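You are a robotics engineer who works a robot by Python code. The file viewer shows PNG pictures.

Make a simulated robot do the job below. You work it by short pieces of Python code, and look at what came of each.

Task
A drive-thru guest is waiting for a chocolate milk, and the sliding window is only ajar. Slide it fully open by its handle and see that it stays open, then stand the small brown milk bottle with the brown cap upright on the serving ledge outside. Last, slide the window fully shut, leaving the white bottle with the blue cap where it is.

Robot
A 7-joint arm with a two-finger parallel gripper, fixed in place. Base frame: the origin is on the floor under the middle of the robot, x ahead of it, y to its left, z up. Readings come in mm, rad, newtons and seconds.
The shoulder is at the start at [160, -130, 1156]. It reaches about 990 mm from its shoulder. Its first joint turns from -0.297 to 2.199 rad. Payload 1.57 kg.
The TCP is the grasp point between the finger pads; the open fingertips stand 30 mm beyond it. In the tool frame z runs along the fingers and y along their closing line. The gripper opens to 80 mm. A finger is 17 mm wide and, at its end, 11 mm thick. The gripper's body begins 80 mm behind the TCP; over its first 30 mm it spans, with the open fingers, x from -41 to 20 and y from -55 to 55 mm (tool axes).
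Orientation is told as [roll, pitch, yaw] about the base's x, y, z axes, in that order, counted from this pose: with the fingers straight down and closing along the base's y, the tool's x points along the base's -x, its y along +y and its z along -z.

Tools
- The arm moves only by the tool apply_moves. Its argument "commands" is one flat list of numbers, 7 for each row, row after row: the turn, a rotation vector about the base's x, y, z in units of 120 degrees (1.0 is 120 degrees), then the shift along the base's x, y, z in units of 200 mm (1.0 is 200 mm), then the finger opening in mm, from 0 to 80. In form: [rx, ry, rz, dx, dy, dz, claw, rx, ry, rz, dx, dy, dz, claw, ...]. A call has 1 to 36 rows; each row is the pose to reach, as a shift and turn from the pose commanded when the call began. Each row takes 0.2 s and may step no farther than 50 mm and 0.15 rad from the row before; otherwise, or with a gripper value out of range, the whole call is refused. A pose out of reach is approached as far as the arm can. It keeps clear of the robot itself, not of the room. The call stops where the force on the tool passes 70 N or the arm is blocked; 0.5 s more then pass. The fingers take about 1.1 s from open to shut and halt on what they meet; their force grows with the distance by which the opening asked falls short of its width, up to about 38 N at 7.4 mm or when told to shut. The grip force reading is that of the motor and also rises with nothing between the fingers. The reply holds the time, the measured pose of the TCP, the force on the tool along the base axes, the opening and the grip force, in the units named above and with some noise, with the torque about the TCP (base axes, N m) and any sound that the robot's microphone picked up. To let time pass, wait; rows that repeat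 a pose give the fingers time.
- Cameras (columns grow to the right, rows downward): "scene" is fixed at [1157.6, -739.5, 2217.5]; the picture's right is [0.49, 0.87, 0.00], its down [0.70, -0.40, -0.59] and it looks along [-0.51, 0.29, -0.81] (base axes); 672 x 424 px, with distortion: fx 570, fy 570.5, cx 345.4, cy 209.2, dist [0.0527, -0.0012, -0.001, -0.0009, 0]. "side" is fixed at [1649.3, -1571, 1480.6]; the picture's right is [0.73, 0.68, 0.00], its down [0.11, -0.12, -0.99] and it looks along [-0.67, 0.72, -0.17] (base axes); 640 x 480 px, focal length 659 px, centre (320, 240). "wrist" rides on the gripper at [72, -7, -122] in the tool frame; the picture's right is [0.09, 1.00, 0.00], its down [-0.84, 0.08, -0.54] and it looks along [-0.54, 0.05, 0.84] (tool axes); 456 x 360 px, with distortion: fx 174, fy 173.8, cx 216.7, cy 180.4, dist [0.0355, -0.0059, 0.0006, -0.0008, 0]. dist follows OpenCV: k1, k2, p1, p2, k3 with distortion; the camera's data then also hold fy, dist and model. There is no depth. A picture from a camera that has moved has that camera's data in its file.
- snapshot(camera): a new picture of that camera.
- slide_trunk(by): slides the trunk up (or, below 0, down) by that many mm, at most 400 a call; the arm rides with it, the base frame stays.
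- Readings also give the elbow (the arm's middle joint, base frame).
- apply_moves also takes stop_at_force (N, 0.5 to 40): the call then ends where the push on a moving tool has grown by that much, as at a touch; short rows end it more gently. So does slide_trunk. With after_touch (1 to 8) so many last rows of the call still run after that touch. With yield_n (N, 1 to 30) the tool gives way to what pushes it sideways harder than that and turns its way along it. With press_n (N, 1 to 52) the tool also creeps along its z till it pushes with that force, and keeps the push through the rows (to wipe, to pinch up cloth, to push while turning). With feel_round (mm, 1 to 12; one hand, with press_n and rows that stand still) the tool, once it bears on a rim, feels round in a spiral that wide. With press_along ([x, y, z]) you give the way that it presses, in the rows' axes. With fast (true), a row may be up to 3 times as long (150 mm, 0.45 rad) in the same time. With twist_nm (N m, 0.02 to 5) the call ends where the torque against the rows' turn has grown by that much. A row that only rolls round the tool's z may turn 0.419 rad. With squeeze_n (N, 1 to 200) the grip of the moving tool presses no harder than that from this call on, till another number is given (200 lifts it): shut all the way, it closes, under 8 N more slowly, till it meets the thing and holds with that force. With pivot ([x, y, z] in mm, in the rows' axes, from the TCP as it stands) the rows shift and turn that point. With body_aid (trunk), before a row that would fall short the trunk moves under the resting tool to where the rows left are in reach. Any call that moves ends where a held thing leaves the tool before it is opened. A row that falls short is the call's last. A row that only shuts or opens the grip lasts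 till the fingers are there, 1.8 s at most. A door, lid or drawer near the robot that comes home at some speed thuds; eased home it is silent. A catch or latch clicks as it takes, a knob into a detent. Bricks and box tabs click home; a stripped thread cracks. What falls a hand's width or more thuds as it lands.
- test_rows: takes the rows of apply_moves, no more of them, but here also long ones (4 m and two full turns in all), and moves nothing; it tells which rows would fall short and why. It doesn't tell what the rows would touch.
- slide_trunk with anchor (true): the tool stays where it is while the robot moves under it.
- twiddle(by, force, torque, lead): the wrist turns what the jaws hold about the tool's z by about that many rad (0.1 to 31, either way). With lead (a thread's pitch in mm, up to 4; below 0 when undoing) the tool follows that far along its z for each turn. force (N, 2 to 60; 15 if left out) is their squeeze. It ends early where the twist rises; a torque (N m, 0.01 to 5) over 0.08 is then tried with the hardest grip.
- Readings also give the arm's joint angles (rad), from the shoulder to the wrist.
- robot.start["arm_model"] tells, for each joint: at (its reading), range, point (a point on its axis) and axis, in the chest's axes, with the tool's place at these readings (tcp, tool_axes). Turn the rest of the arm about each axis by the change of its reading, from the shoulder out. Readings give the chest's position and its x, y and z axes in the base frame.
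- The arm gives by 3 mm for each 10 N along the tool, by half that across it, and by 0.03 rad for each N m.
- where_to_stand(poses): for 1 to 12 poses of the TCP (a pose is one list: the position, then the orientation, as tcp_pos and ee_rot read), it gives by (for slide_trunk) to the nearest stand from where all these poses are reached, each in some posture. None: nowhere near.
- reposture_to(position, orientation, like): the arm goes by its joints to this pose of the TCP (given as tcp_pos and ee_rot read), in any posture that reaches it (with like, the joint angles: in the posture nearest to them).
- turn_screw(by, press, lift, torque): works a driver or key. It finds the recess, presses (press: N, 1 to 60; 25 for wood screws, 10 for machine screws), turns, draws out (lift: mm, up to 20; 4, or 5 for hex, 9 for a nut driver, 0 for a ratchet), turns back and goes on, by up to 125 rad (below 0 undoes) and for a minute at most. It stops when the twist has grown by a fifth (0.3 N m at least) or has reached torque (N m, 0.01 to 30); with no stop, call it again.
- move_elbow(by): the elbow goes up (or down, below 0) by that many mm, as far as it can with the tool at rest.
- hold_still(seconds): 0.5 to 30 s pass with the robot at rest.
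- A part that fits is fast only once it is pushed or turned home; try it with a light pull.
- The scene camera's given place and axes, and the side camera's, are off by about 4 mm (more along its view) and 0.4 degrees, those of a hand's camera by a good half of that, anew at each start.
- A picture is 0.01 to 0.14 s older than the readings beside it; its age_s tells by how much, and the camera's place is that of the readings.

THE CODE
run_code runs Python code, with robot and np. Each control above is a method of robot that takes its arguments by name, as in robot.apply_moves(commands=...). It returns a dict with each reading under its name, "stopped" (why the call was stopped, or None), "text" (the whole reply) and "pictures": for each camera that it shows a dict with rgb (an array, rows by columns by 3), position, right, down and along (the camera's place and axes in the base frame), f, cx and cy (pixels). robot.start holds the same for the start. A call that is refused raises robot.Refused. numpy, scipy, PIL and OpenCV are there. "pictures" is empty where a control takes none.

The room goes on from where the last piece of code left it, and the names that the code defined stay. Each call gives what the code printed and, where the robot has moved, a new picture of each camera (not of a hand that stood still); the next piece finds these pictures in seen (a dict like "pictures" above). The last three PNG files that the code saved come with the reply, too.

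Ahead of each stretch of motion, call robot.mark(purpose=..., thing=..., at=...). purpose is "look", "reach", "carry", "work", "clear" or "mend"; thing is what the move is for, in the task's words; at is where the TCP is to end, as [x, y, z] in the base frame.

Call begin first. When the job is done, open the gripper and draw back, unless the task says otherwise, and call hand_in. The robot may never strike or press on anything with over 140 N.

Request:
begin()

```text
The code runs in /workdir/runs/start0.
time: 0.0
tcp_pos: [433.5, -22.4, 1419.1]
ee_rot: [0.001, 0.001, 0.001]
contact_force: [-0.2, -0.1, 0.4]
moment: [0.02, -0.01, 0.02]
grip_width: 80.1
gripper_force: 0.0
joint angles: [0.161, -0.258, 0.387, 1.665, 0.098, 1.716, 0.229]
elbow: [94.5, -105.7, 1557.4]
trunk travel left (down, up): [-731.0, 59.0]
chest position: [159.3, 0.8, 1155.3]
chest axes: [[1.0, 0.0002, -0.0003], [-0.0002, 1.0, -0.0003], [0.0003, 0.0003, 1.0]]
at 0 s; pictures: scene, wrist, side
```

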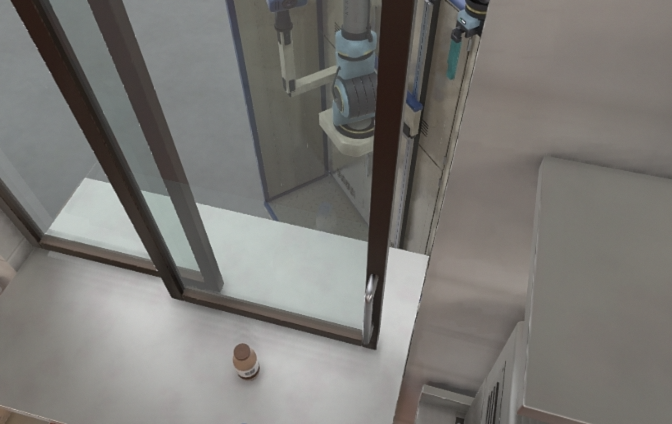

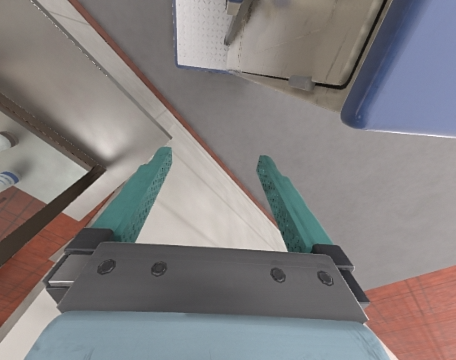

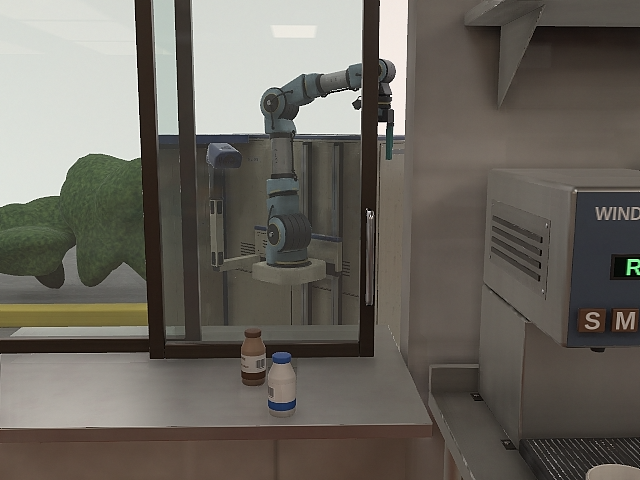

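```python
from PIL import Image
import cv2, json
S=robot.start
for k,v in S.items():
    if k not in('pictures',): print(k,':',v)
for n,p in S['pictures'].items():
    print(n,{k:v for k,v in p.items() if k!='rgb'})
    im=Image.fromarray(p['rgb']); s=2 if n!='wrist' else 3
    im.resize((im.width*s,im.height*s),Image.LANCZOS).save(f'{n}0.png')
```

```text
stopped : None
text : time: 0.0
tcp_pos: [433.5, -22.4, 1419.1]
ee_rot: [0.001, 0.001, 0.001]
contact_force: [-0.2, -0.1, 0.4]
moment: [0.02, -0.01, 0.02]
grip_width: 80.1
gripper_force: 0.0
joint angles: [0.161, -0.258, 0.387, 1.665, 0.098, 1.716, 0.229]
elbow: [94.5, -105.7, 1557.4]
trunk travel left (down, up): [-731.0, 59.0]
chest position: [159.3, 0.8, 1155.3]
chest axes: [[1.0, 0.0002, -0.0003], [-0.0002, 1.0, -0.0003], [0.0003, 0.0003, 1.0]]
time : 0.0
tcp_pos : [433.5, -22.4, 1419.1]
ee_rot : [0.001, 0.001, 0.001]
contact_force : [-0.2, -0.1, 0.4]
moment : [0.02, -0.01, 0.02]
grip_width : 80.1
gripper_force : 0.0
joint angles : [0.161, -0.258, 0.387, 1.665, 0.098, 1.716, 0.229]
elbow : [94.5, -105.7, 1557.4]
trunk travel left (down, up) : [-731.0, 59.0]
chest position : [159.3, 0.8, 1155.3]
chest axes : [[1.0, 0.0002, -0.0003], [-0.0002, 1.0, -0.0003], [0.0003, 0.0003, 1.0]]
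arm_model : {'at': [0.16057, -0.25848, 0.38711, 1.6647, 0.09774, 1.71636, 0.22916], 'range': [[-0.2618, 2.16421], [-0.31416, 2.70526], [-2.56563, 2.56563], [0.03491, 2.56563], [-2.86234, 2.86234], [-2.00713, 2.00713], [-3.00197, 3.00197]], 'point': [[-0.3, -130.3, -99.6], [-0.3, -130.3, 0.4], [-30.8, -125.4, 117.2], [-65.2, -105.0, 399.0], [38.6, -76.9, 454.1], [272.6, -22.3, 489.4], [272.6, -22.3, 419.4]], 'axis': [[0.0003, 0.0003, -1.0], [0.1599, 0.9871, 0.0003], [-0.2526, 0.0406, 0.9667], [-0.2122, 0.9725, -0.0963], [0.9635, 0.2247, 0.1454], [-0.2271, 0.9739, 0.0003], [0.0003, 0.0004, -1.0]], 'slides': [False, False, False, False, False, False, False], 'tcp': [272.7, -22.3, 264.4], 'tool_axes': [[-1.0, 0.0, -0.0003], [0.0, 1.0, 0.0004], [0.0003, 0.0004, -1.0]]}
scene {'position': array([1157.6, -739.5, 2217.5]), 'right': array([0.4947, 0.8691, 0.    ]), 'down': array([ 0.701 , -0.3991, -0.591 ]), 'along': array([-0.5136,  0.2924, -0.8067]), 'f': 570.0, 'cx': 345.4, 'cy': 209.2, 'fy': 570.5, 'dist': array([ 0.0527, -0.0012, -0.001 , -0.0009,  0.    ]), 'model': 'radial', 'age_s': 0.077}
wrist {'position': array([ 361.6,  -28.9, 1541.3]), 'right': array([-9.100e-02,  9.958e-01,  2.000e-04]), 'down': array([0.8375, 0.0763, 0.5411]), 'along': array([ 0.5388,  0.0494, -0.841 ]), 'f': 174.0, 'cx': 216.7, 'cy': 180.4, 'fy': 173.8, 'dist': array([ 0.0355, -0.0059,  0.0006, -0.0008,  0.    ]), 'model': 'radial', 'age_s': 0.067}
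side {'position': array([ 1649.3, -1571. ,  1480.6]), 'right': array([0.7292, 0.6843, 0.    ]), 'down': array([ 0.1138, -0.1213, -0.9861]), 'along': array([-0.6748,  0.719 , -0.1664]), 'f': 659.4, 'cx': 320.0, 'cy': 240.0, 'age_s': 0.09}
at 0 s; pictures: scene0.png, wrist0.png, side0.png
```

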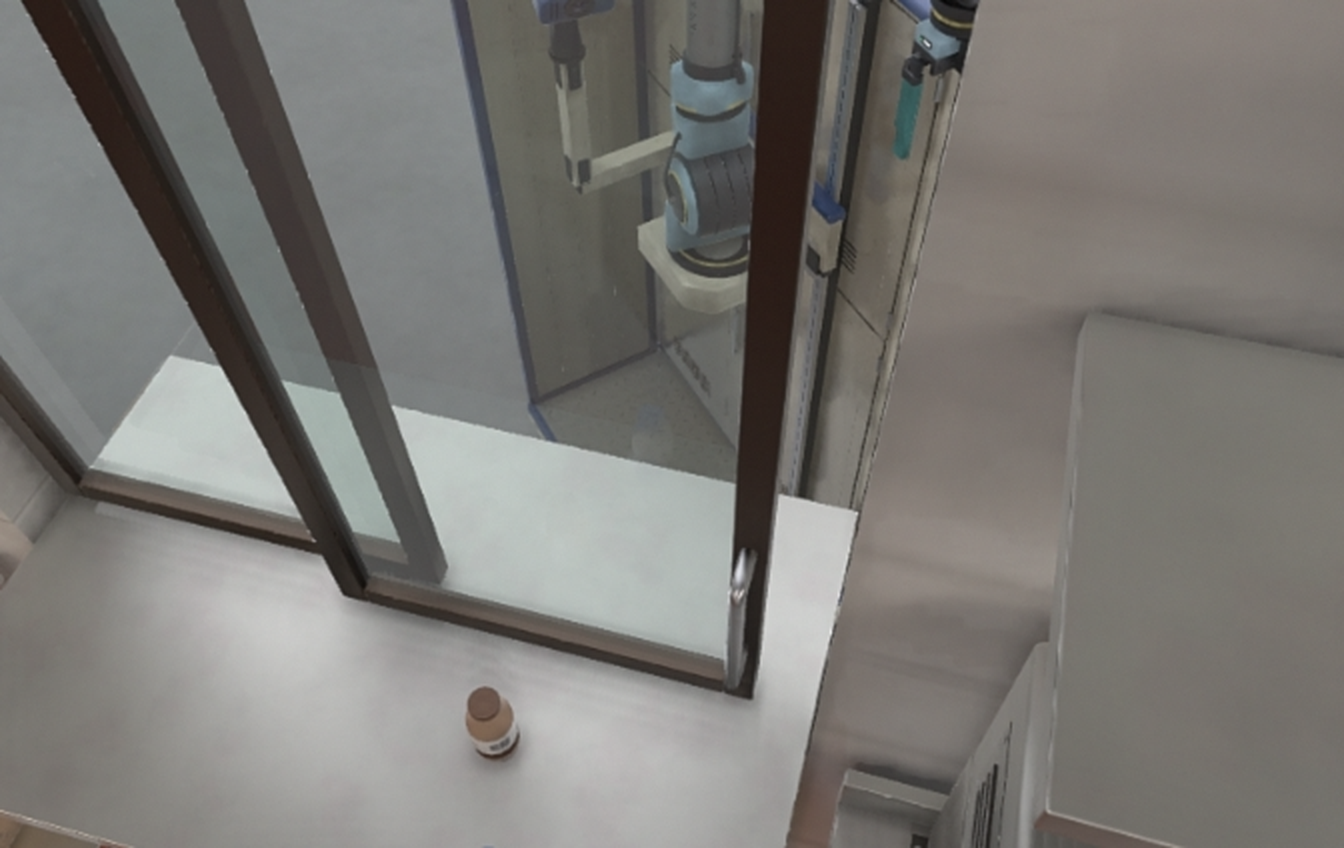

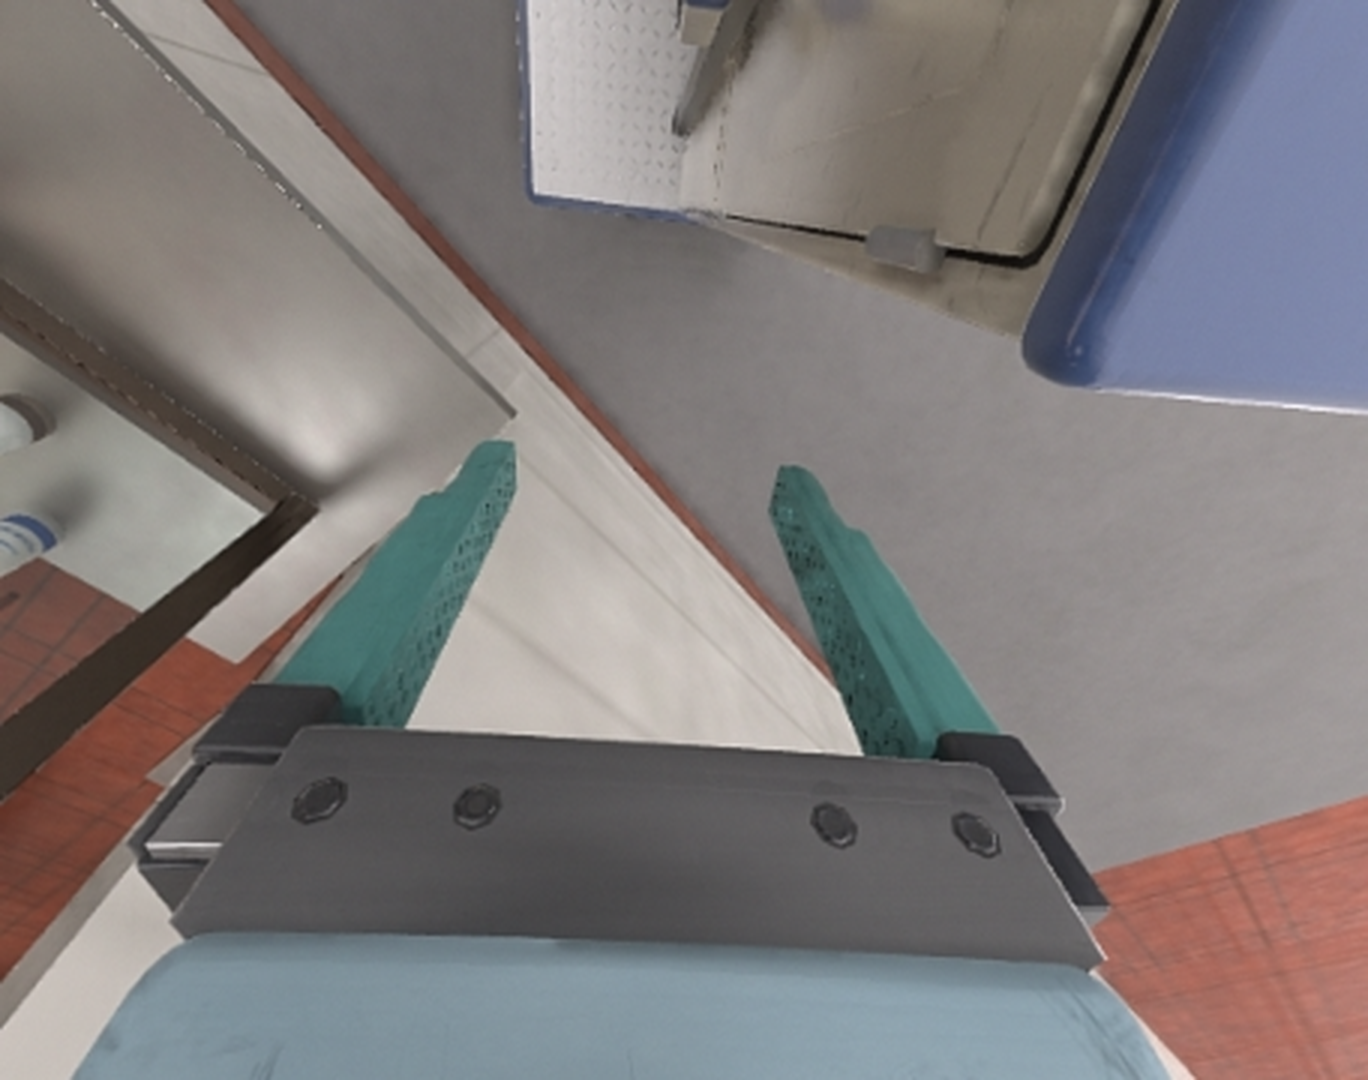

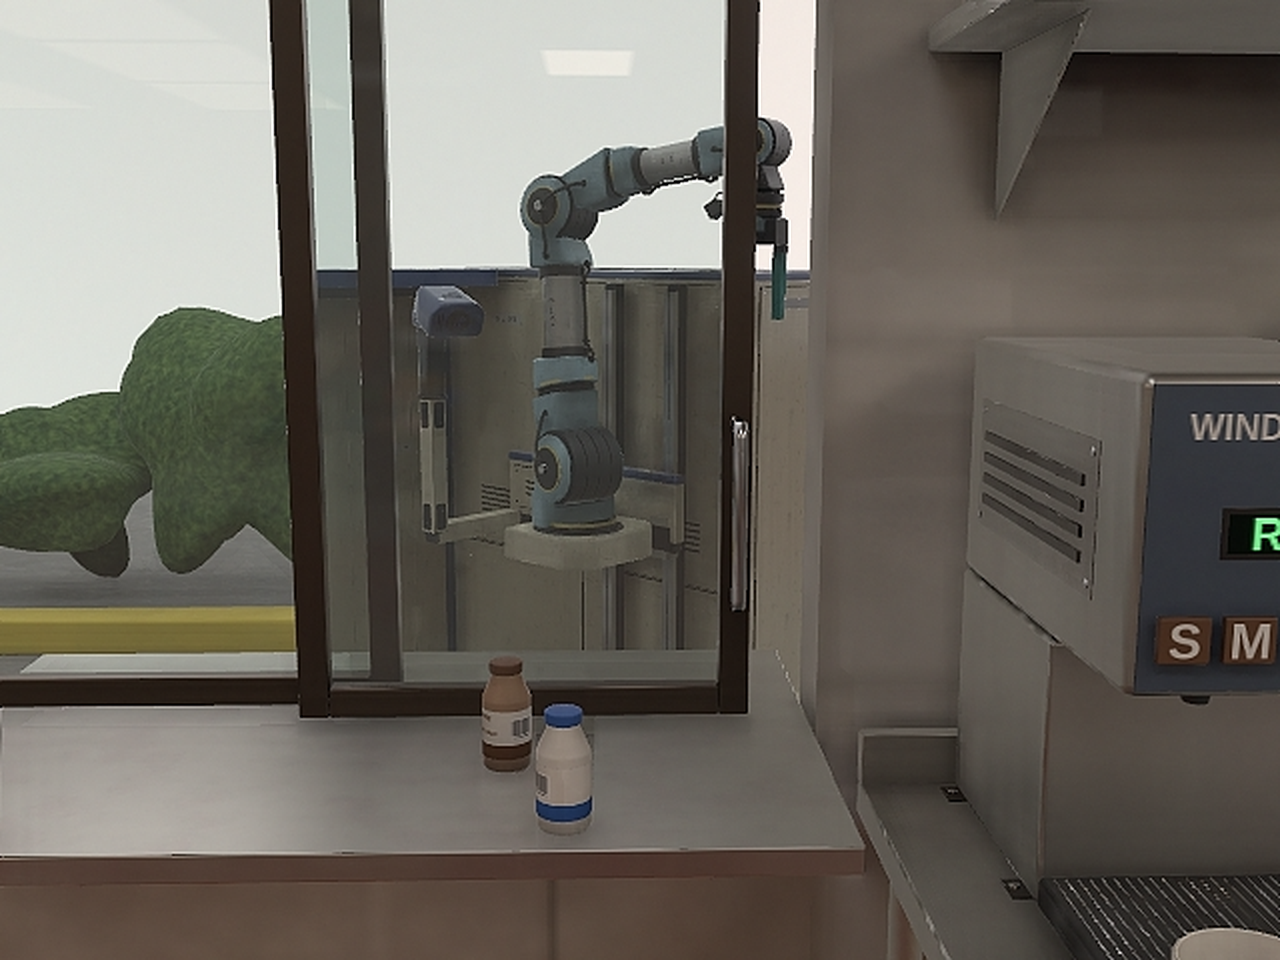

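```python
P0=S['pictures']
def ray(p,u,v):
    K=np.array([[p['f'],0,p['cx']],[0,p.get('fy',p['f']),p['cy']],[0,0,1.]])
    d=np.array(p.get('dist',np.zeros(5)),float)
    x,y=cv2.undistortPoints(np.array([[[u,v]]],float),K,d)[0,0]
    r=x*np.array(p['right'])+y*np.array(p['down'])+np.array(p['along'])
    return np.array(p['position'],float), r/np.linalg.norm(r)
def proj(p,X):
    X=np.atleast_2d(np.array(X,float))-p['position']
    c=np.stack([X@p['right'],X@p['down'],X@p['along']],1)
    K=np.array([[p['f'],0,p['cx']],[0,p.get('fy',p['f']),p['cy']],[0,0,1.]])
    d=np.array(p.get('dist',np.zeros(5)),float)
    return cv2.projectPoints(c,np.zeros(3),np.zeros(3),K,d)[0][:,0]
def tri(*obs):
    A=np.zeros((3,3));b=np.zeros(3);R=[]
    for p,u,v in obs:
        o,d=ray(p,u,v);M=np.eye(3)-np.outer(d,d);A+=M;b+=M@o;R.append((o,M))
    X=np.linalg.solve(A,b)
    return X.round(1),[round(float(np.linalg.norm(M@(X-o))),1) for o,M in R]
def onz(p,u,v,z):
    o,d=ray(p,u,v);return (o+d*(z-o[2])/d[2]).round(1)
def crop(p,x0,y0,x1,y1,s,name,grid=10,gamma=1.0):
    a=p['rgb'][y0:y1,x0:x1]
    if gamma!=1: a=(255*(a/255.)**gamma).astype(np.uint8)
    a=cv2.resize(a,None,fx=s,fy=s,interpolation=cv2.INTER_CUBIC)
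    a=np.ascontiguousarray(a)
    for x in range((x0//grid+1)*grid,x1,grid):
        X=int((x-x0+.5)*s);cv2.line(a,(X,0),(X,8),(255,255,0),1);cv2.putText(a,str(x),(X-12,20),0,0.38,(255,255,0),1)
        for y in range((y0//grid+1)*grid,y1,grid):
            Y=int((y-y0+.5)*s);cv2.circle(a,(X,Y),1,(255,255,0),-1)
    for y in range((y0//grid+1)*grid,y1,grid):
        Y=int((y-y0+.5)*s);cv2.line(a,(0,Y),(8,Y),(255,255,0),1);cv2.putText(a,str(y),(10,Y+4),0,0.38,(255,255,0),1)
    Image.fromarray(a).save(name)
crop(P0['scene'],330,230,450,370,8,'a.png',gamma=.7)
crop(P0['side'],330,190,450,380,6,'b.png',gamma=.7)
crop(P0['wrist'],0,60,190,300,5,'c.png',gamma=.7)
```

```text
at 0 s; pictures: a.png, b.png, c.png
```

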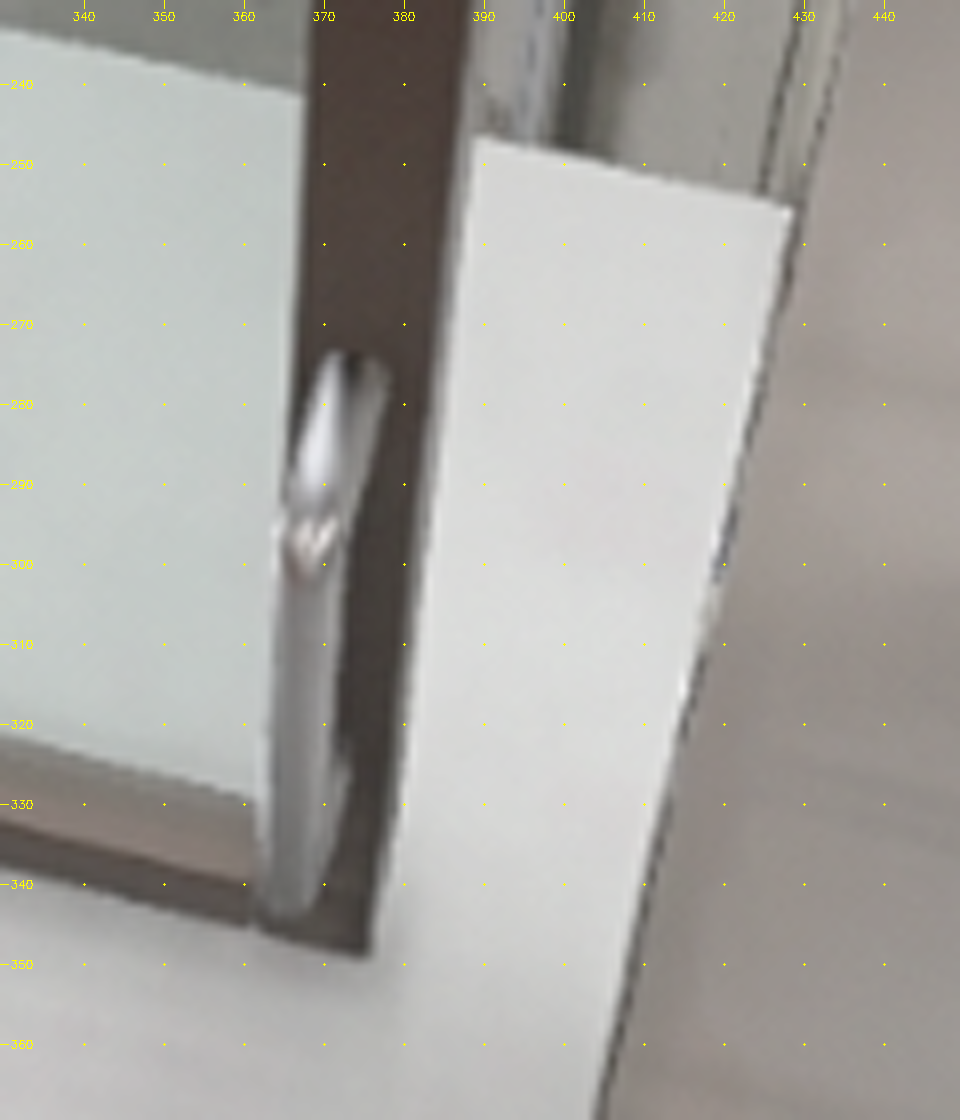

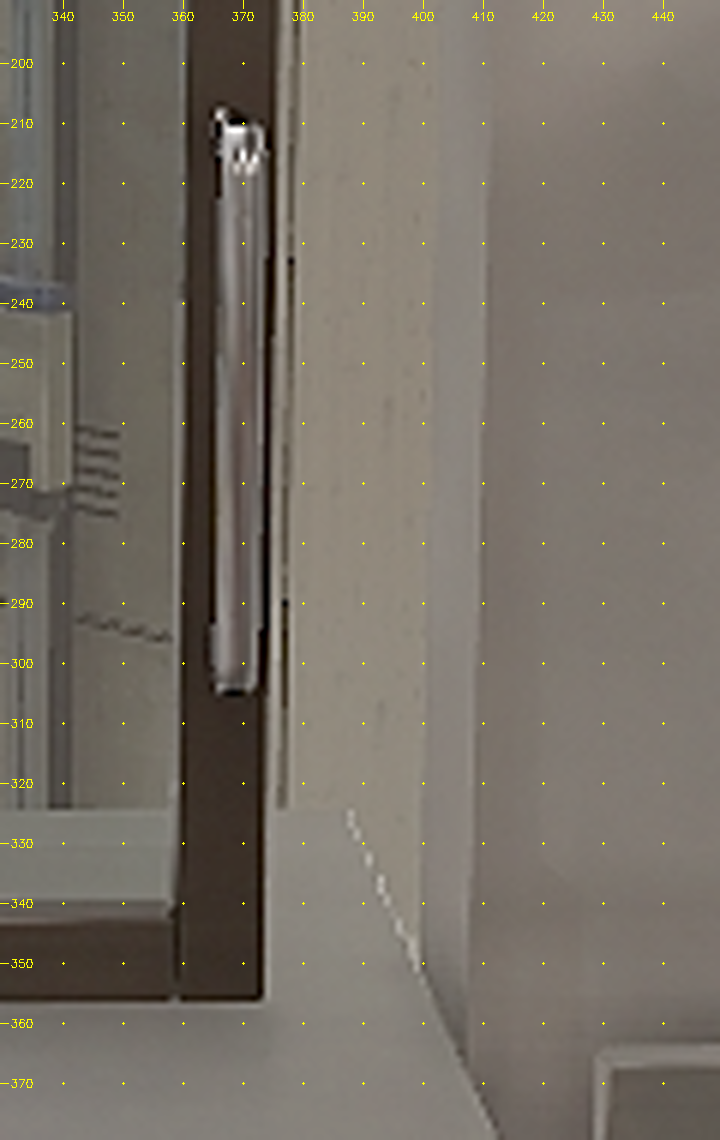

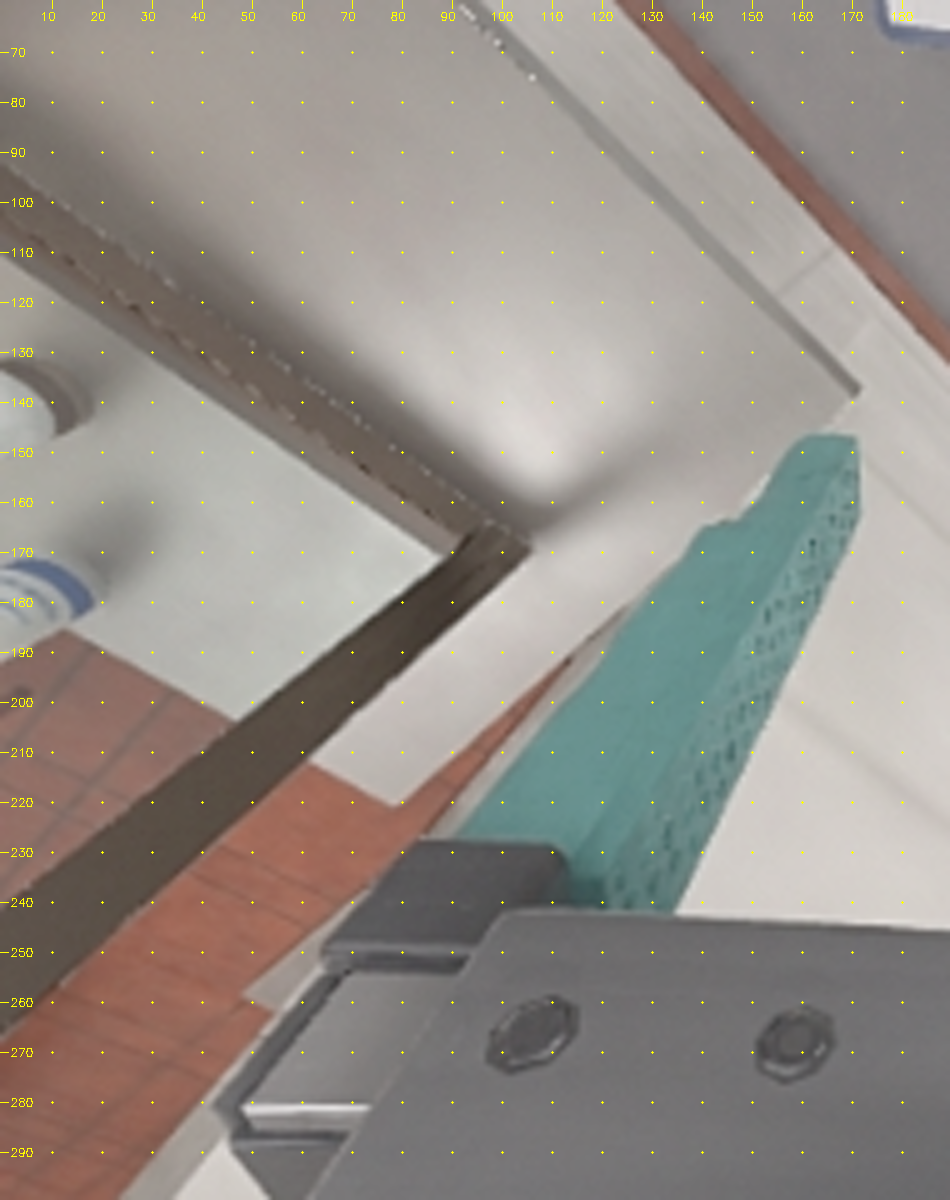

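```python
sc,sd,wr=P0['scene'],P0['side'],P0['wrist']
print('sash front bottom inner',tri((sc,375.7,349.3),(sd,373.3,356.3)))
print('sash rear bottom inner',tri((sc,171.5,297),(sd,150,358)))
print('ledge outer right',tri((sc,429,255.5),(sd,387.5,324.5)), tri((sc,429,255.5),(sd,387.5,324.5),(wr,170.5,138.5)))
print('ledge outer left',tri((sc,85,177.5),(sd,20,327)))
print('handle top bend',tri((sc,368.5,296),(sd,370,214)))
print('handle top root',tri((sc,374,276),(sd,368.5,211)))
print('handle bottom bend',tri((sc,365.5,341),(sd,369,301)))
print('brown cap',tri((sc,242,351),(sd,252.7,330.5)))
print('counter inner right', tri((sd,432,424.5),(wr,78.5,221)))
crop(sc,20,160,260,400,5,'a.png',grid=20,gamma=.7)
crop(sd,130,300,320,440,6,'b.png',gamma=.7)
crop(sc,215,330,275,390,14,'c.png',gamma=.7)
```

```text
sash front bottom inner (array([ 740.5, -421.9,  961.2]), [0.4, 0.4])
sash rear bottom inner (array([ 379.3, -784.9,  963.2]), [0.8, 0.8])
ledge outer right (array([ 586.1, -164.8,  948.5]), [1.1, 1.1]) (array([ 585.3, -167.2,  949. ]), [3.4, 1.0, 4.4])
ledge outer left (array([-114.9, -870.4,  950.4]), [4.1, 4.1])
handle top bend (array([ 760.9, -466.2, 1299. ]), [0.3, 0.3])
handle top root (array([ 731.9, -436.5, 1300.4]), [0.2, 0.2])
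handle bottom bend (array([ 762.7, -467.5, 1105.9]), [0.6, 0.6])
brown cap (array([ 636.3, -695.8, 1063.2]), [1.4, 1.4])
counter inner right (array([1024.5, -610.8,  949.2]), [2.4, 2.4])
at 0 s; pictures: a.png, b.png, c.png
```

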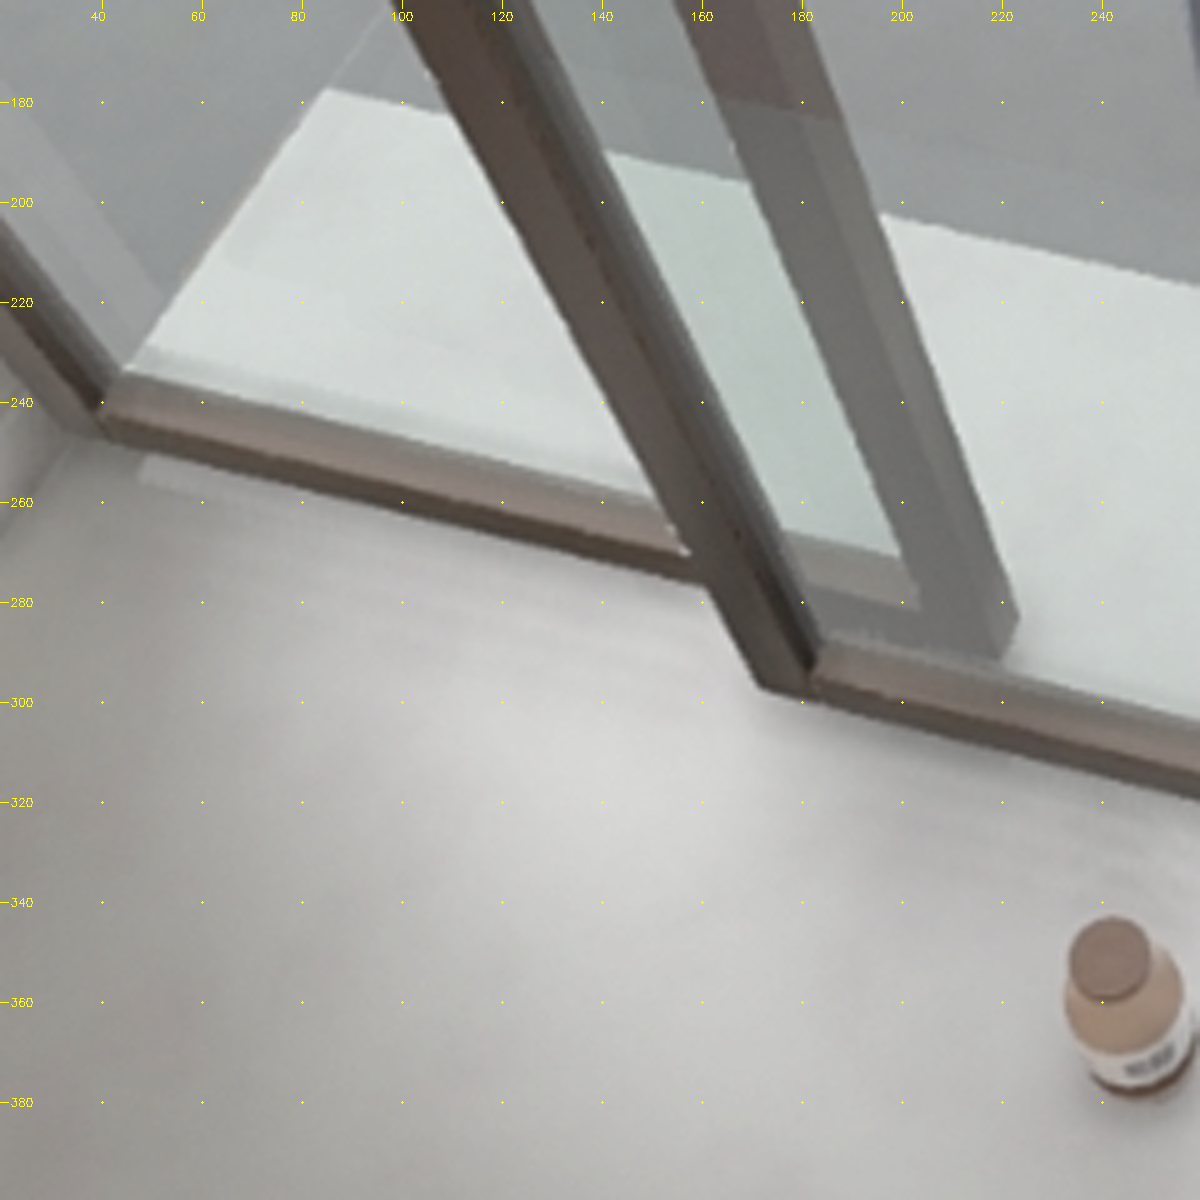

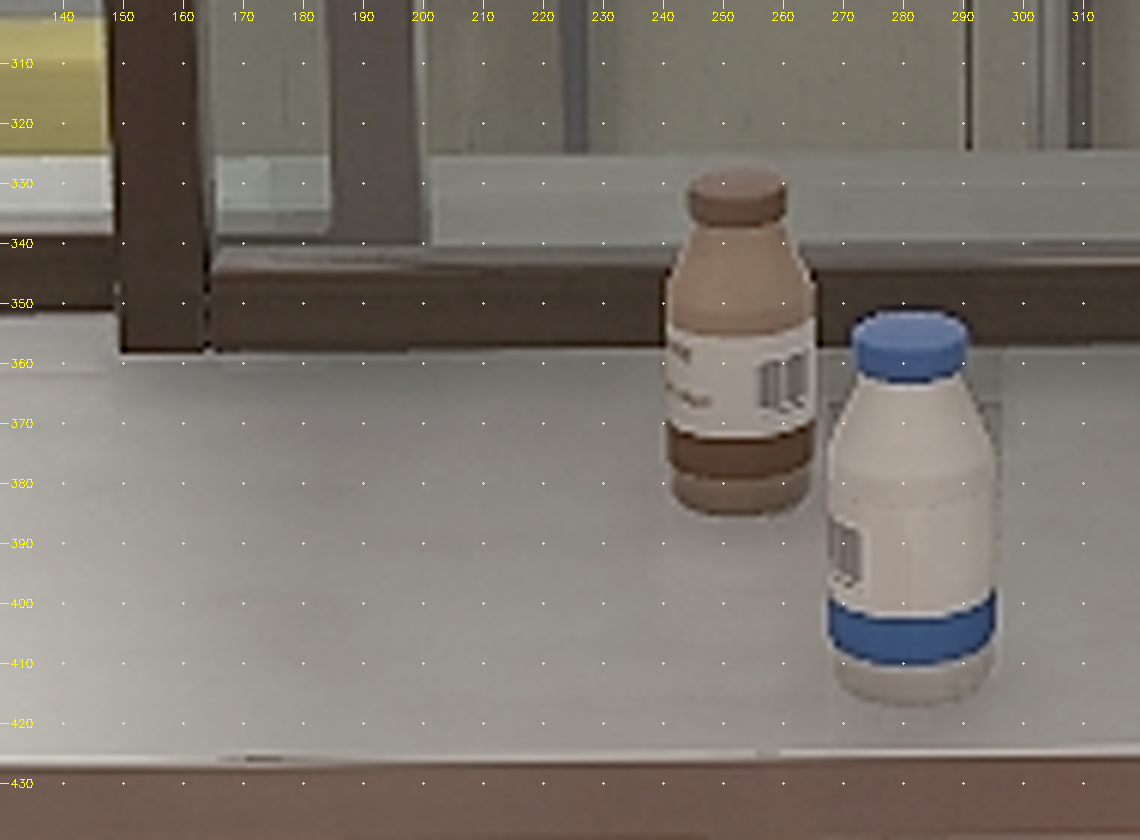

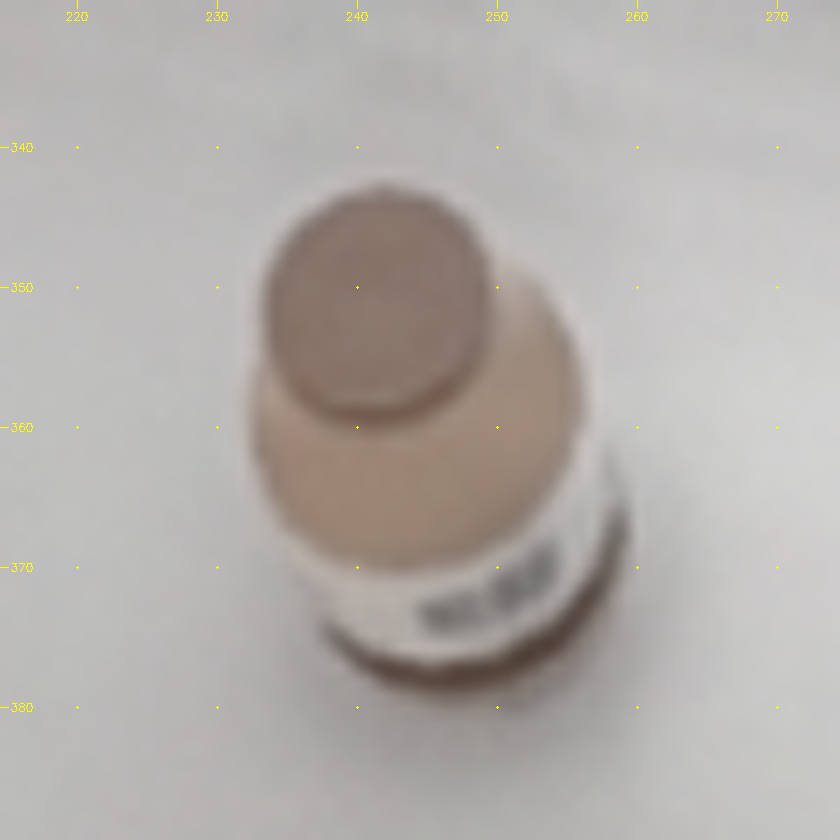

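```python
U=np.array([1,1,0])/2**.5; N=np.array([1,-1,0])/2**.5; Z=np.array([0,0,1.])
def W(X): X=np.array(X,float); return np.array([X@U,X@N,X[2]]).round(1)
def B(u,n,z): return u*U+n*N+z*Z
for nm,p,u,v,z in [('jamb outer',sd,399.5,351,950),('jamb inner',sd,407.5,367.5,950),('fixed front inner',sc,219.5,292,950),('fixed front outer',sc,223,283,950),
  ('fixed rear inner',sc,32,245,950),('strip',sc,47,256,950),('strip2',sc,50,251,950),('sash outer front',wr,105.5,169.5,961),('sash outer stile',wr,96,164,961),
  ('white base front',sd,281.5,417,950),('brown base front',sd,253,385.5,950),('white cap',sd,281,354.5,1063),('brown cap',sd,252.5,330.3,1063),('brown cap sc',sc,241.5,350.7,1063),
  ('ledge',wr,170.5,138.5,950),('ledge2',wr,106,75,950),('ledge sd',sd,387.5,324.5,950),('ledge sc',sc,429,255.5,950),('ctr',sd,432,424.5,950)]:
    print(nm,W(onz(p,u,v,z)))
def avg(cam,n=6):
    ps=[robot.snapshot(camera=cam)['pictures'][cam] for i in range(n)]
    p=dict(ps[-1]);p['rgb']=np.mean([q['rgb'] for q in ps],0).round().astype(np.uint8);return p
sc=avg('scene');sd=avg('side');wr=avg('wrist')
crop(sd,245,45,420,185,7,'a.png',gamma=.7)
crop(sc,400,0,510,100,10,'b.png',gamma=.7)
crop(sd,190,120,420,300,5,'c.png',gamma=.7)
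```

```text
jamb outer [296.1 754.6 950. ]
jamb inner [297.3 866.6 950. ]
fixed front inner [-184.1  774.4  950. ]
fixed front outer [-185.5  748.7  950. ]
fixed rear inner [-703.2  772.5  950. ]
strip [-648.   792.1  950. ]
strip2 [-649.2  776.9  950. ]
sash outer front [217.3 804.6 961. ]
sash outer stile [182.8 810.  961. ]
white base front [  20.2 1116.7  950. ]
brown base front [-43.3 961.5 950. ]
white cap [  19.8 1091.5 1063. ]
brown cap [ -44.1  938.8 1063. ]
brown cap sc [ -42.   941.7 1063. ]
ledge [291.1 531.8 950. ]
ledge2 [ 49.7 532.7 950. ]
ledge sd [296.2 535.4 950. ]
ledge sc [298.9 532.2 950. ]
ctr [ 294.7 1157.1  950. ]
at 0 s; pictures: a.png, b.png, c.png
```

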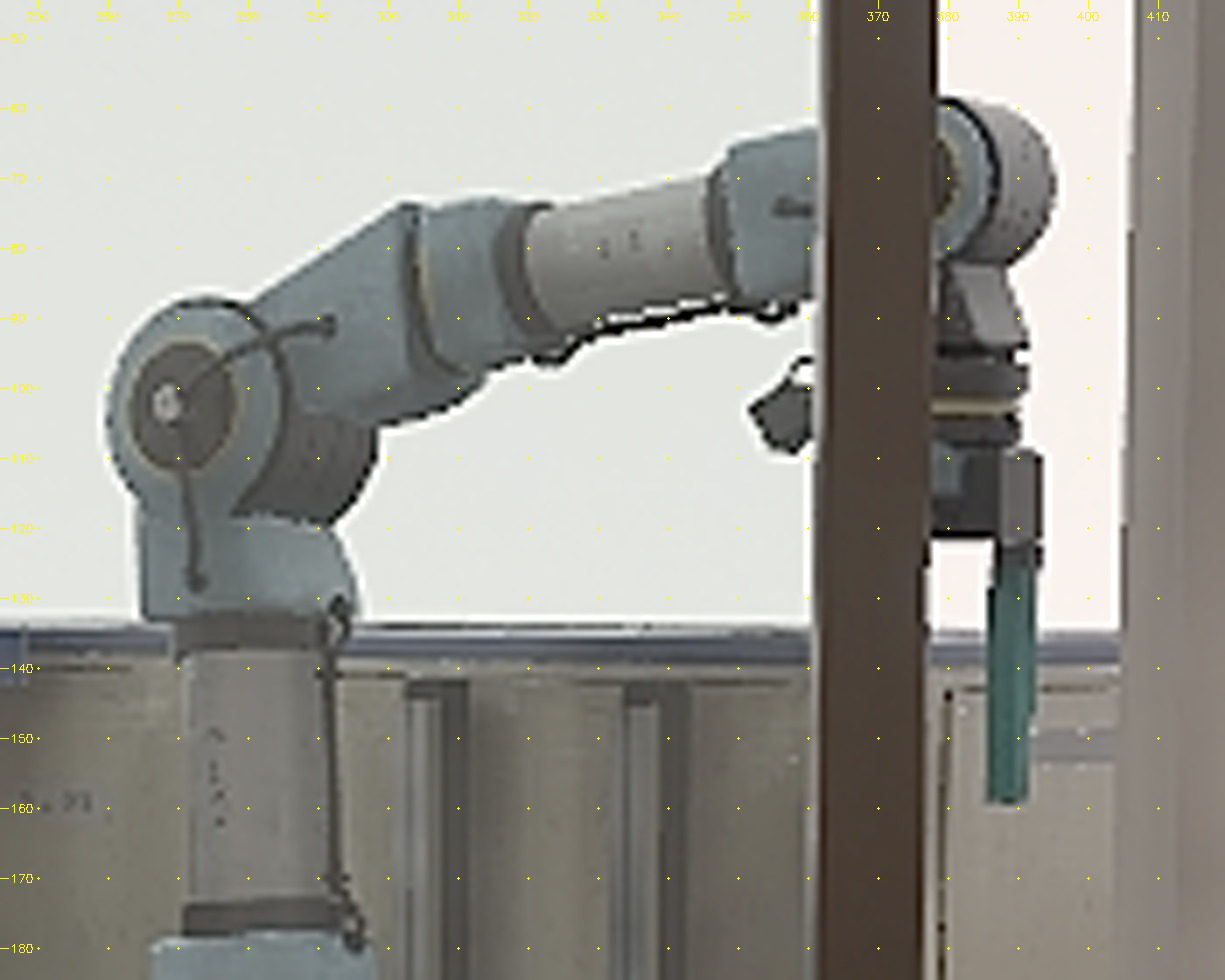

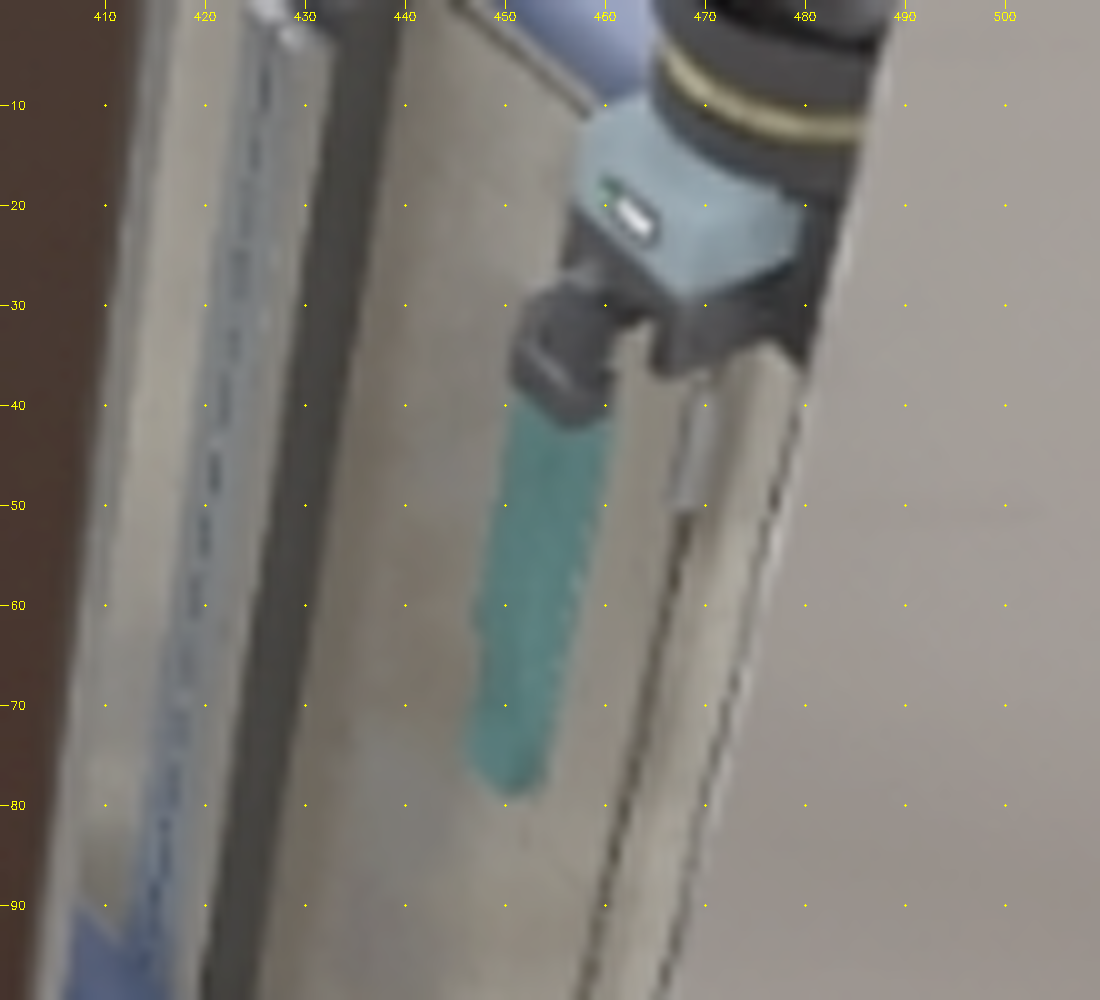

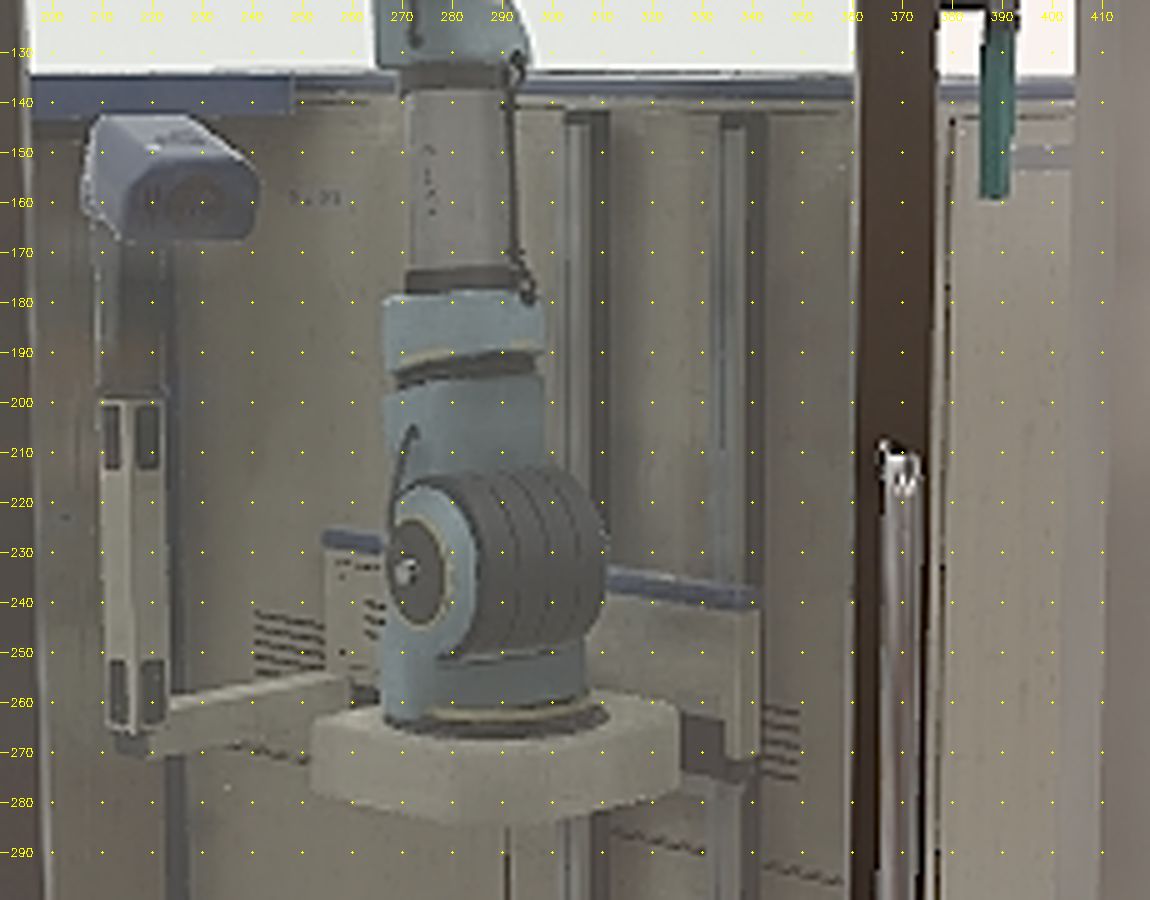

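```python
from scipy.spatial.transform import Rotation as Rot, Slerp
R0=np.diag([-1.,1,-1])
def Rof(r): return Rot.from_euler('xyz',r['ee_rot']).as_matrix()@R0
def eul(R): return Rot.from_matrix(R@R0.T).as_euler('xyz')
AM=S['arm_model']
def fk(q,chest=np.array(S['chest position'])):
    R=np.eye(3);t=np.zeros(3);pts=[]
    for i in range(7):
        p=np.array(AM['point'][i]);a=np.array(AM['axis'][i]);a=a/np.linalg.norm(a)
        pts.append(R@p+t+chest)
        Ri=Rot.from_rotvec(a*(q[i]-AM['at'][i])).as_matrix()
        t=t+R@(p-Ri@p);R=R@Ri
    return R@np.array(AM['tcp'])+t+chest, R@np.array(AM['tool_axes']).T, np.array(pts)
def ori(theta,pitch=0,roll=0):
    # theta: yaw of tool z from +n toward -u; pitch down; roll 0: camera(+x) below; roll 90: camera toward -u
    th,ps,ro=np.radians([theta,pitch,roll])
    h=-np.sin(th)*U+np.cos(th)*N; s=-np.cos(th)*U-np.sin(th)*N
    z=np.cos(ps)*h-np.sin(ps)*Z; dn=-np.sin(ps)*h-np.cos(ps)*Z
    x=np.cos(ro)*dn+np.sin(ro)*s
    return np.stack([x,np.cross(z,x),z],1)
tp=np.array(S['tcp_pos']);Rt=Rof(S)
def toolhit(u,v,ax,val):
    o,d=ray(wr,u,v);o=Rt.T@(o-tp);d=Rt.T@d;return (o+d*(val-o[ax])/d[ax]).round(1)
print('plate',toolhit(101,242,0,20),toolhit(330,255,0,20),toolhit(57,306,0,20),toolhit(368,319,0,20))
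print('tips',toolhit(171,147,2,30),toolhit(160,147,2,30),toolhit(259,155,2,30),toolhit(270,156,2,30))
print('step',toolhit(148,163,0,8.5),toolhit(140,165,0,8.5),toolhit(92,227,0,8.5))
for uv in [(125,60),(190,133),(277,227)]: print('wall base',W(onz(wr,*uv,0)))
cmd_p=tp.copy();cmd_R=Rt.copy()
def rows(poses):
    out=[]
    for p,R,g in poses:
        out+=list(Rot.from_matrix(R@cmd_R.T).as_rotvec()/np.radians(120))+list((np.array(p)-cmd_p)/200)+[float(g)]
    return [float(x) for x in out]
r=robot.test_rows(commands=rows([(B(265,690,1200),ori(13,0,90),0),(B(226,866,1200),ori(13,0,90),0),(B(60,866,1200),ori(45,0,90),0),(B(40,860,1200),ori(62,0,0),0),(B(-200,860,1200),ori(62,0,0),0),(B(-42,940,1005),ori(0,40,0),0),(B(-42,630,1005),ori(0,40,0),0)]))
print(r)
crop(wr,130,130,310,260,7,'a.png',gamma=.8)
```

```text
plate [ 20.  -39.9 -84. ] [ 20.   38.4 -83.9] [  20.   -40.  -102.1] [  20.    38.  -102.2]
tips [  7.1 -42.9  30. ] [  6.1 -52.9  30. ] [ 6.6 39.8 30. ] [ 6.5 50.4 30. ]
step [  8.5 -51.6  -6.6] [  8.5 -55.9 -10.5] [  8.5 -55.1 -68.3]
wall base [-213.2  757.     0. ]
wall base [457.4 770.8   0. ]
wall base [2023.5  773.     0. ]
{'stopped': None, 'text': 'would fall short: row 7 (row 7: joint 4 at its end (1 is at the shoulder); short by 37.0 mm and 0.0 rad; the last pose is in reach with the trunk moved by -150.0 mm; with body_aid the robot looks for a place from which the rows are in reach)', 'would fall short': 'row 7 (row 7: joint 4 at its end (1 is at the shoulder); short by 37.0 mm and 0.0 rad; the last pose is in reach with the trunk moved by -150.0 mm; with body_aid the robot looks for a place from which the rows are in reach)', 'pictures': {}}
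at 0 s; pictures: scene, wrist, side, a.png
```

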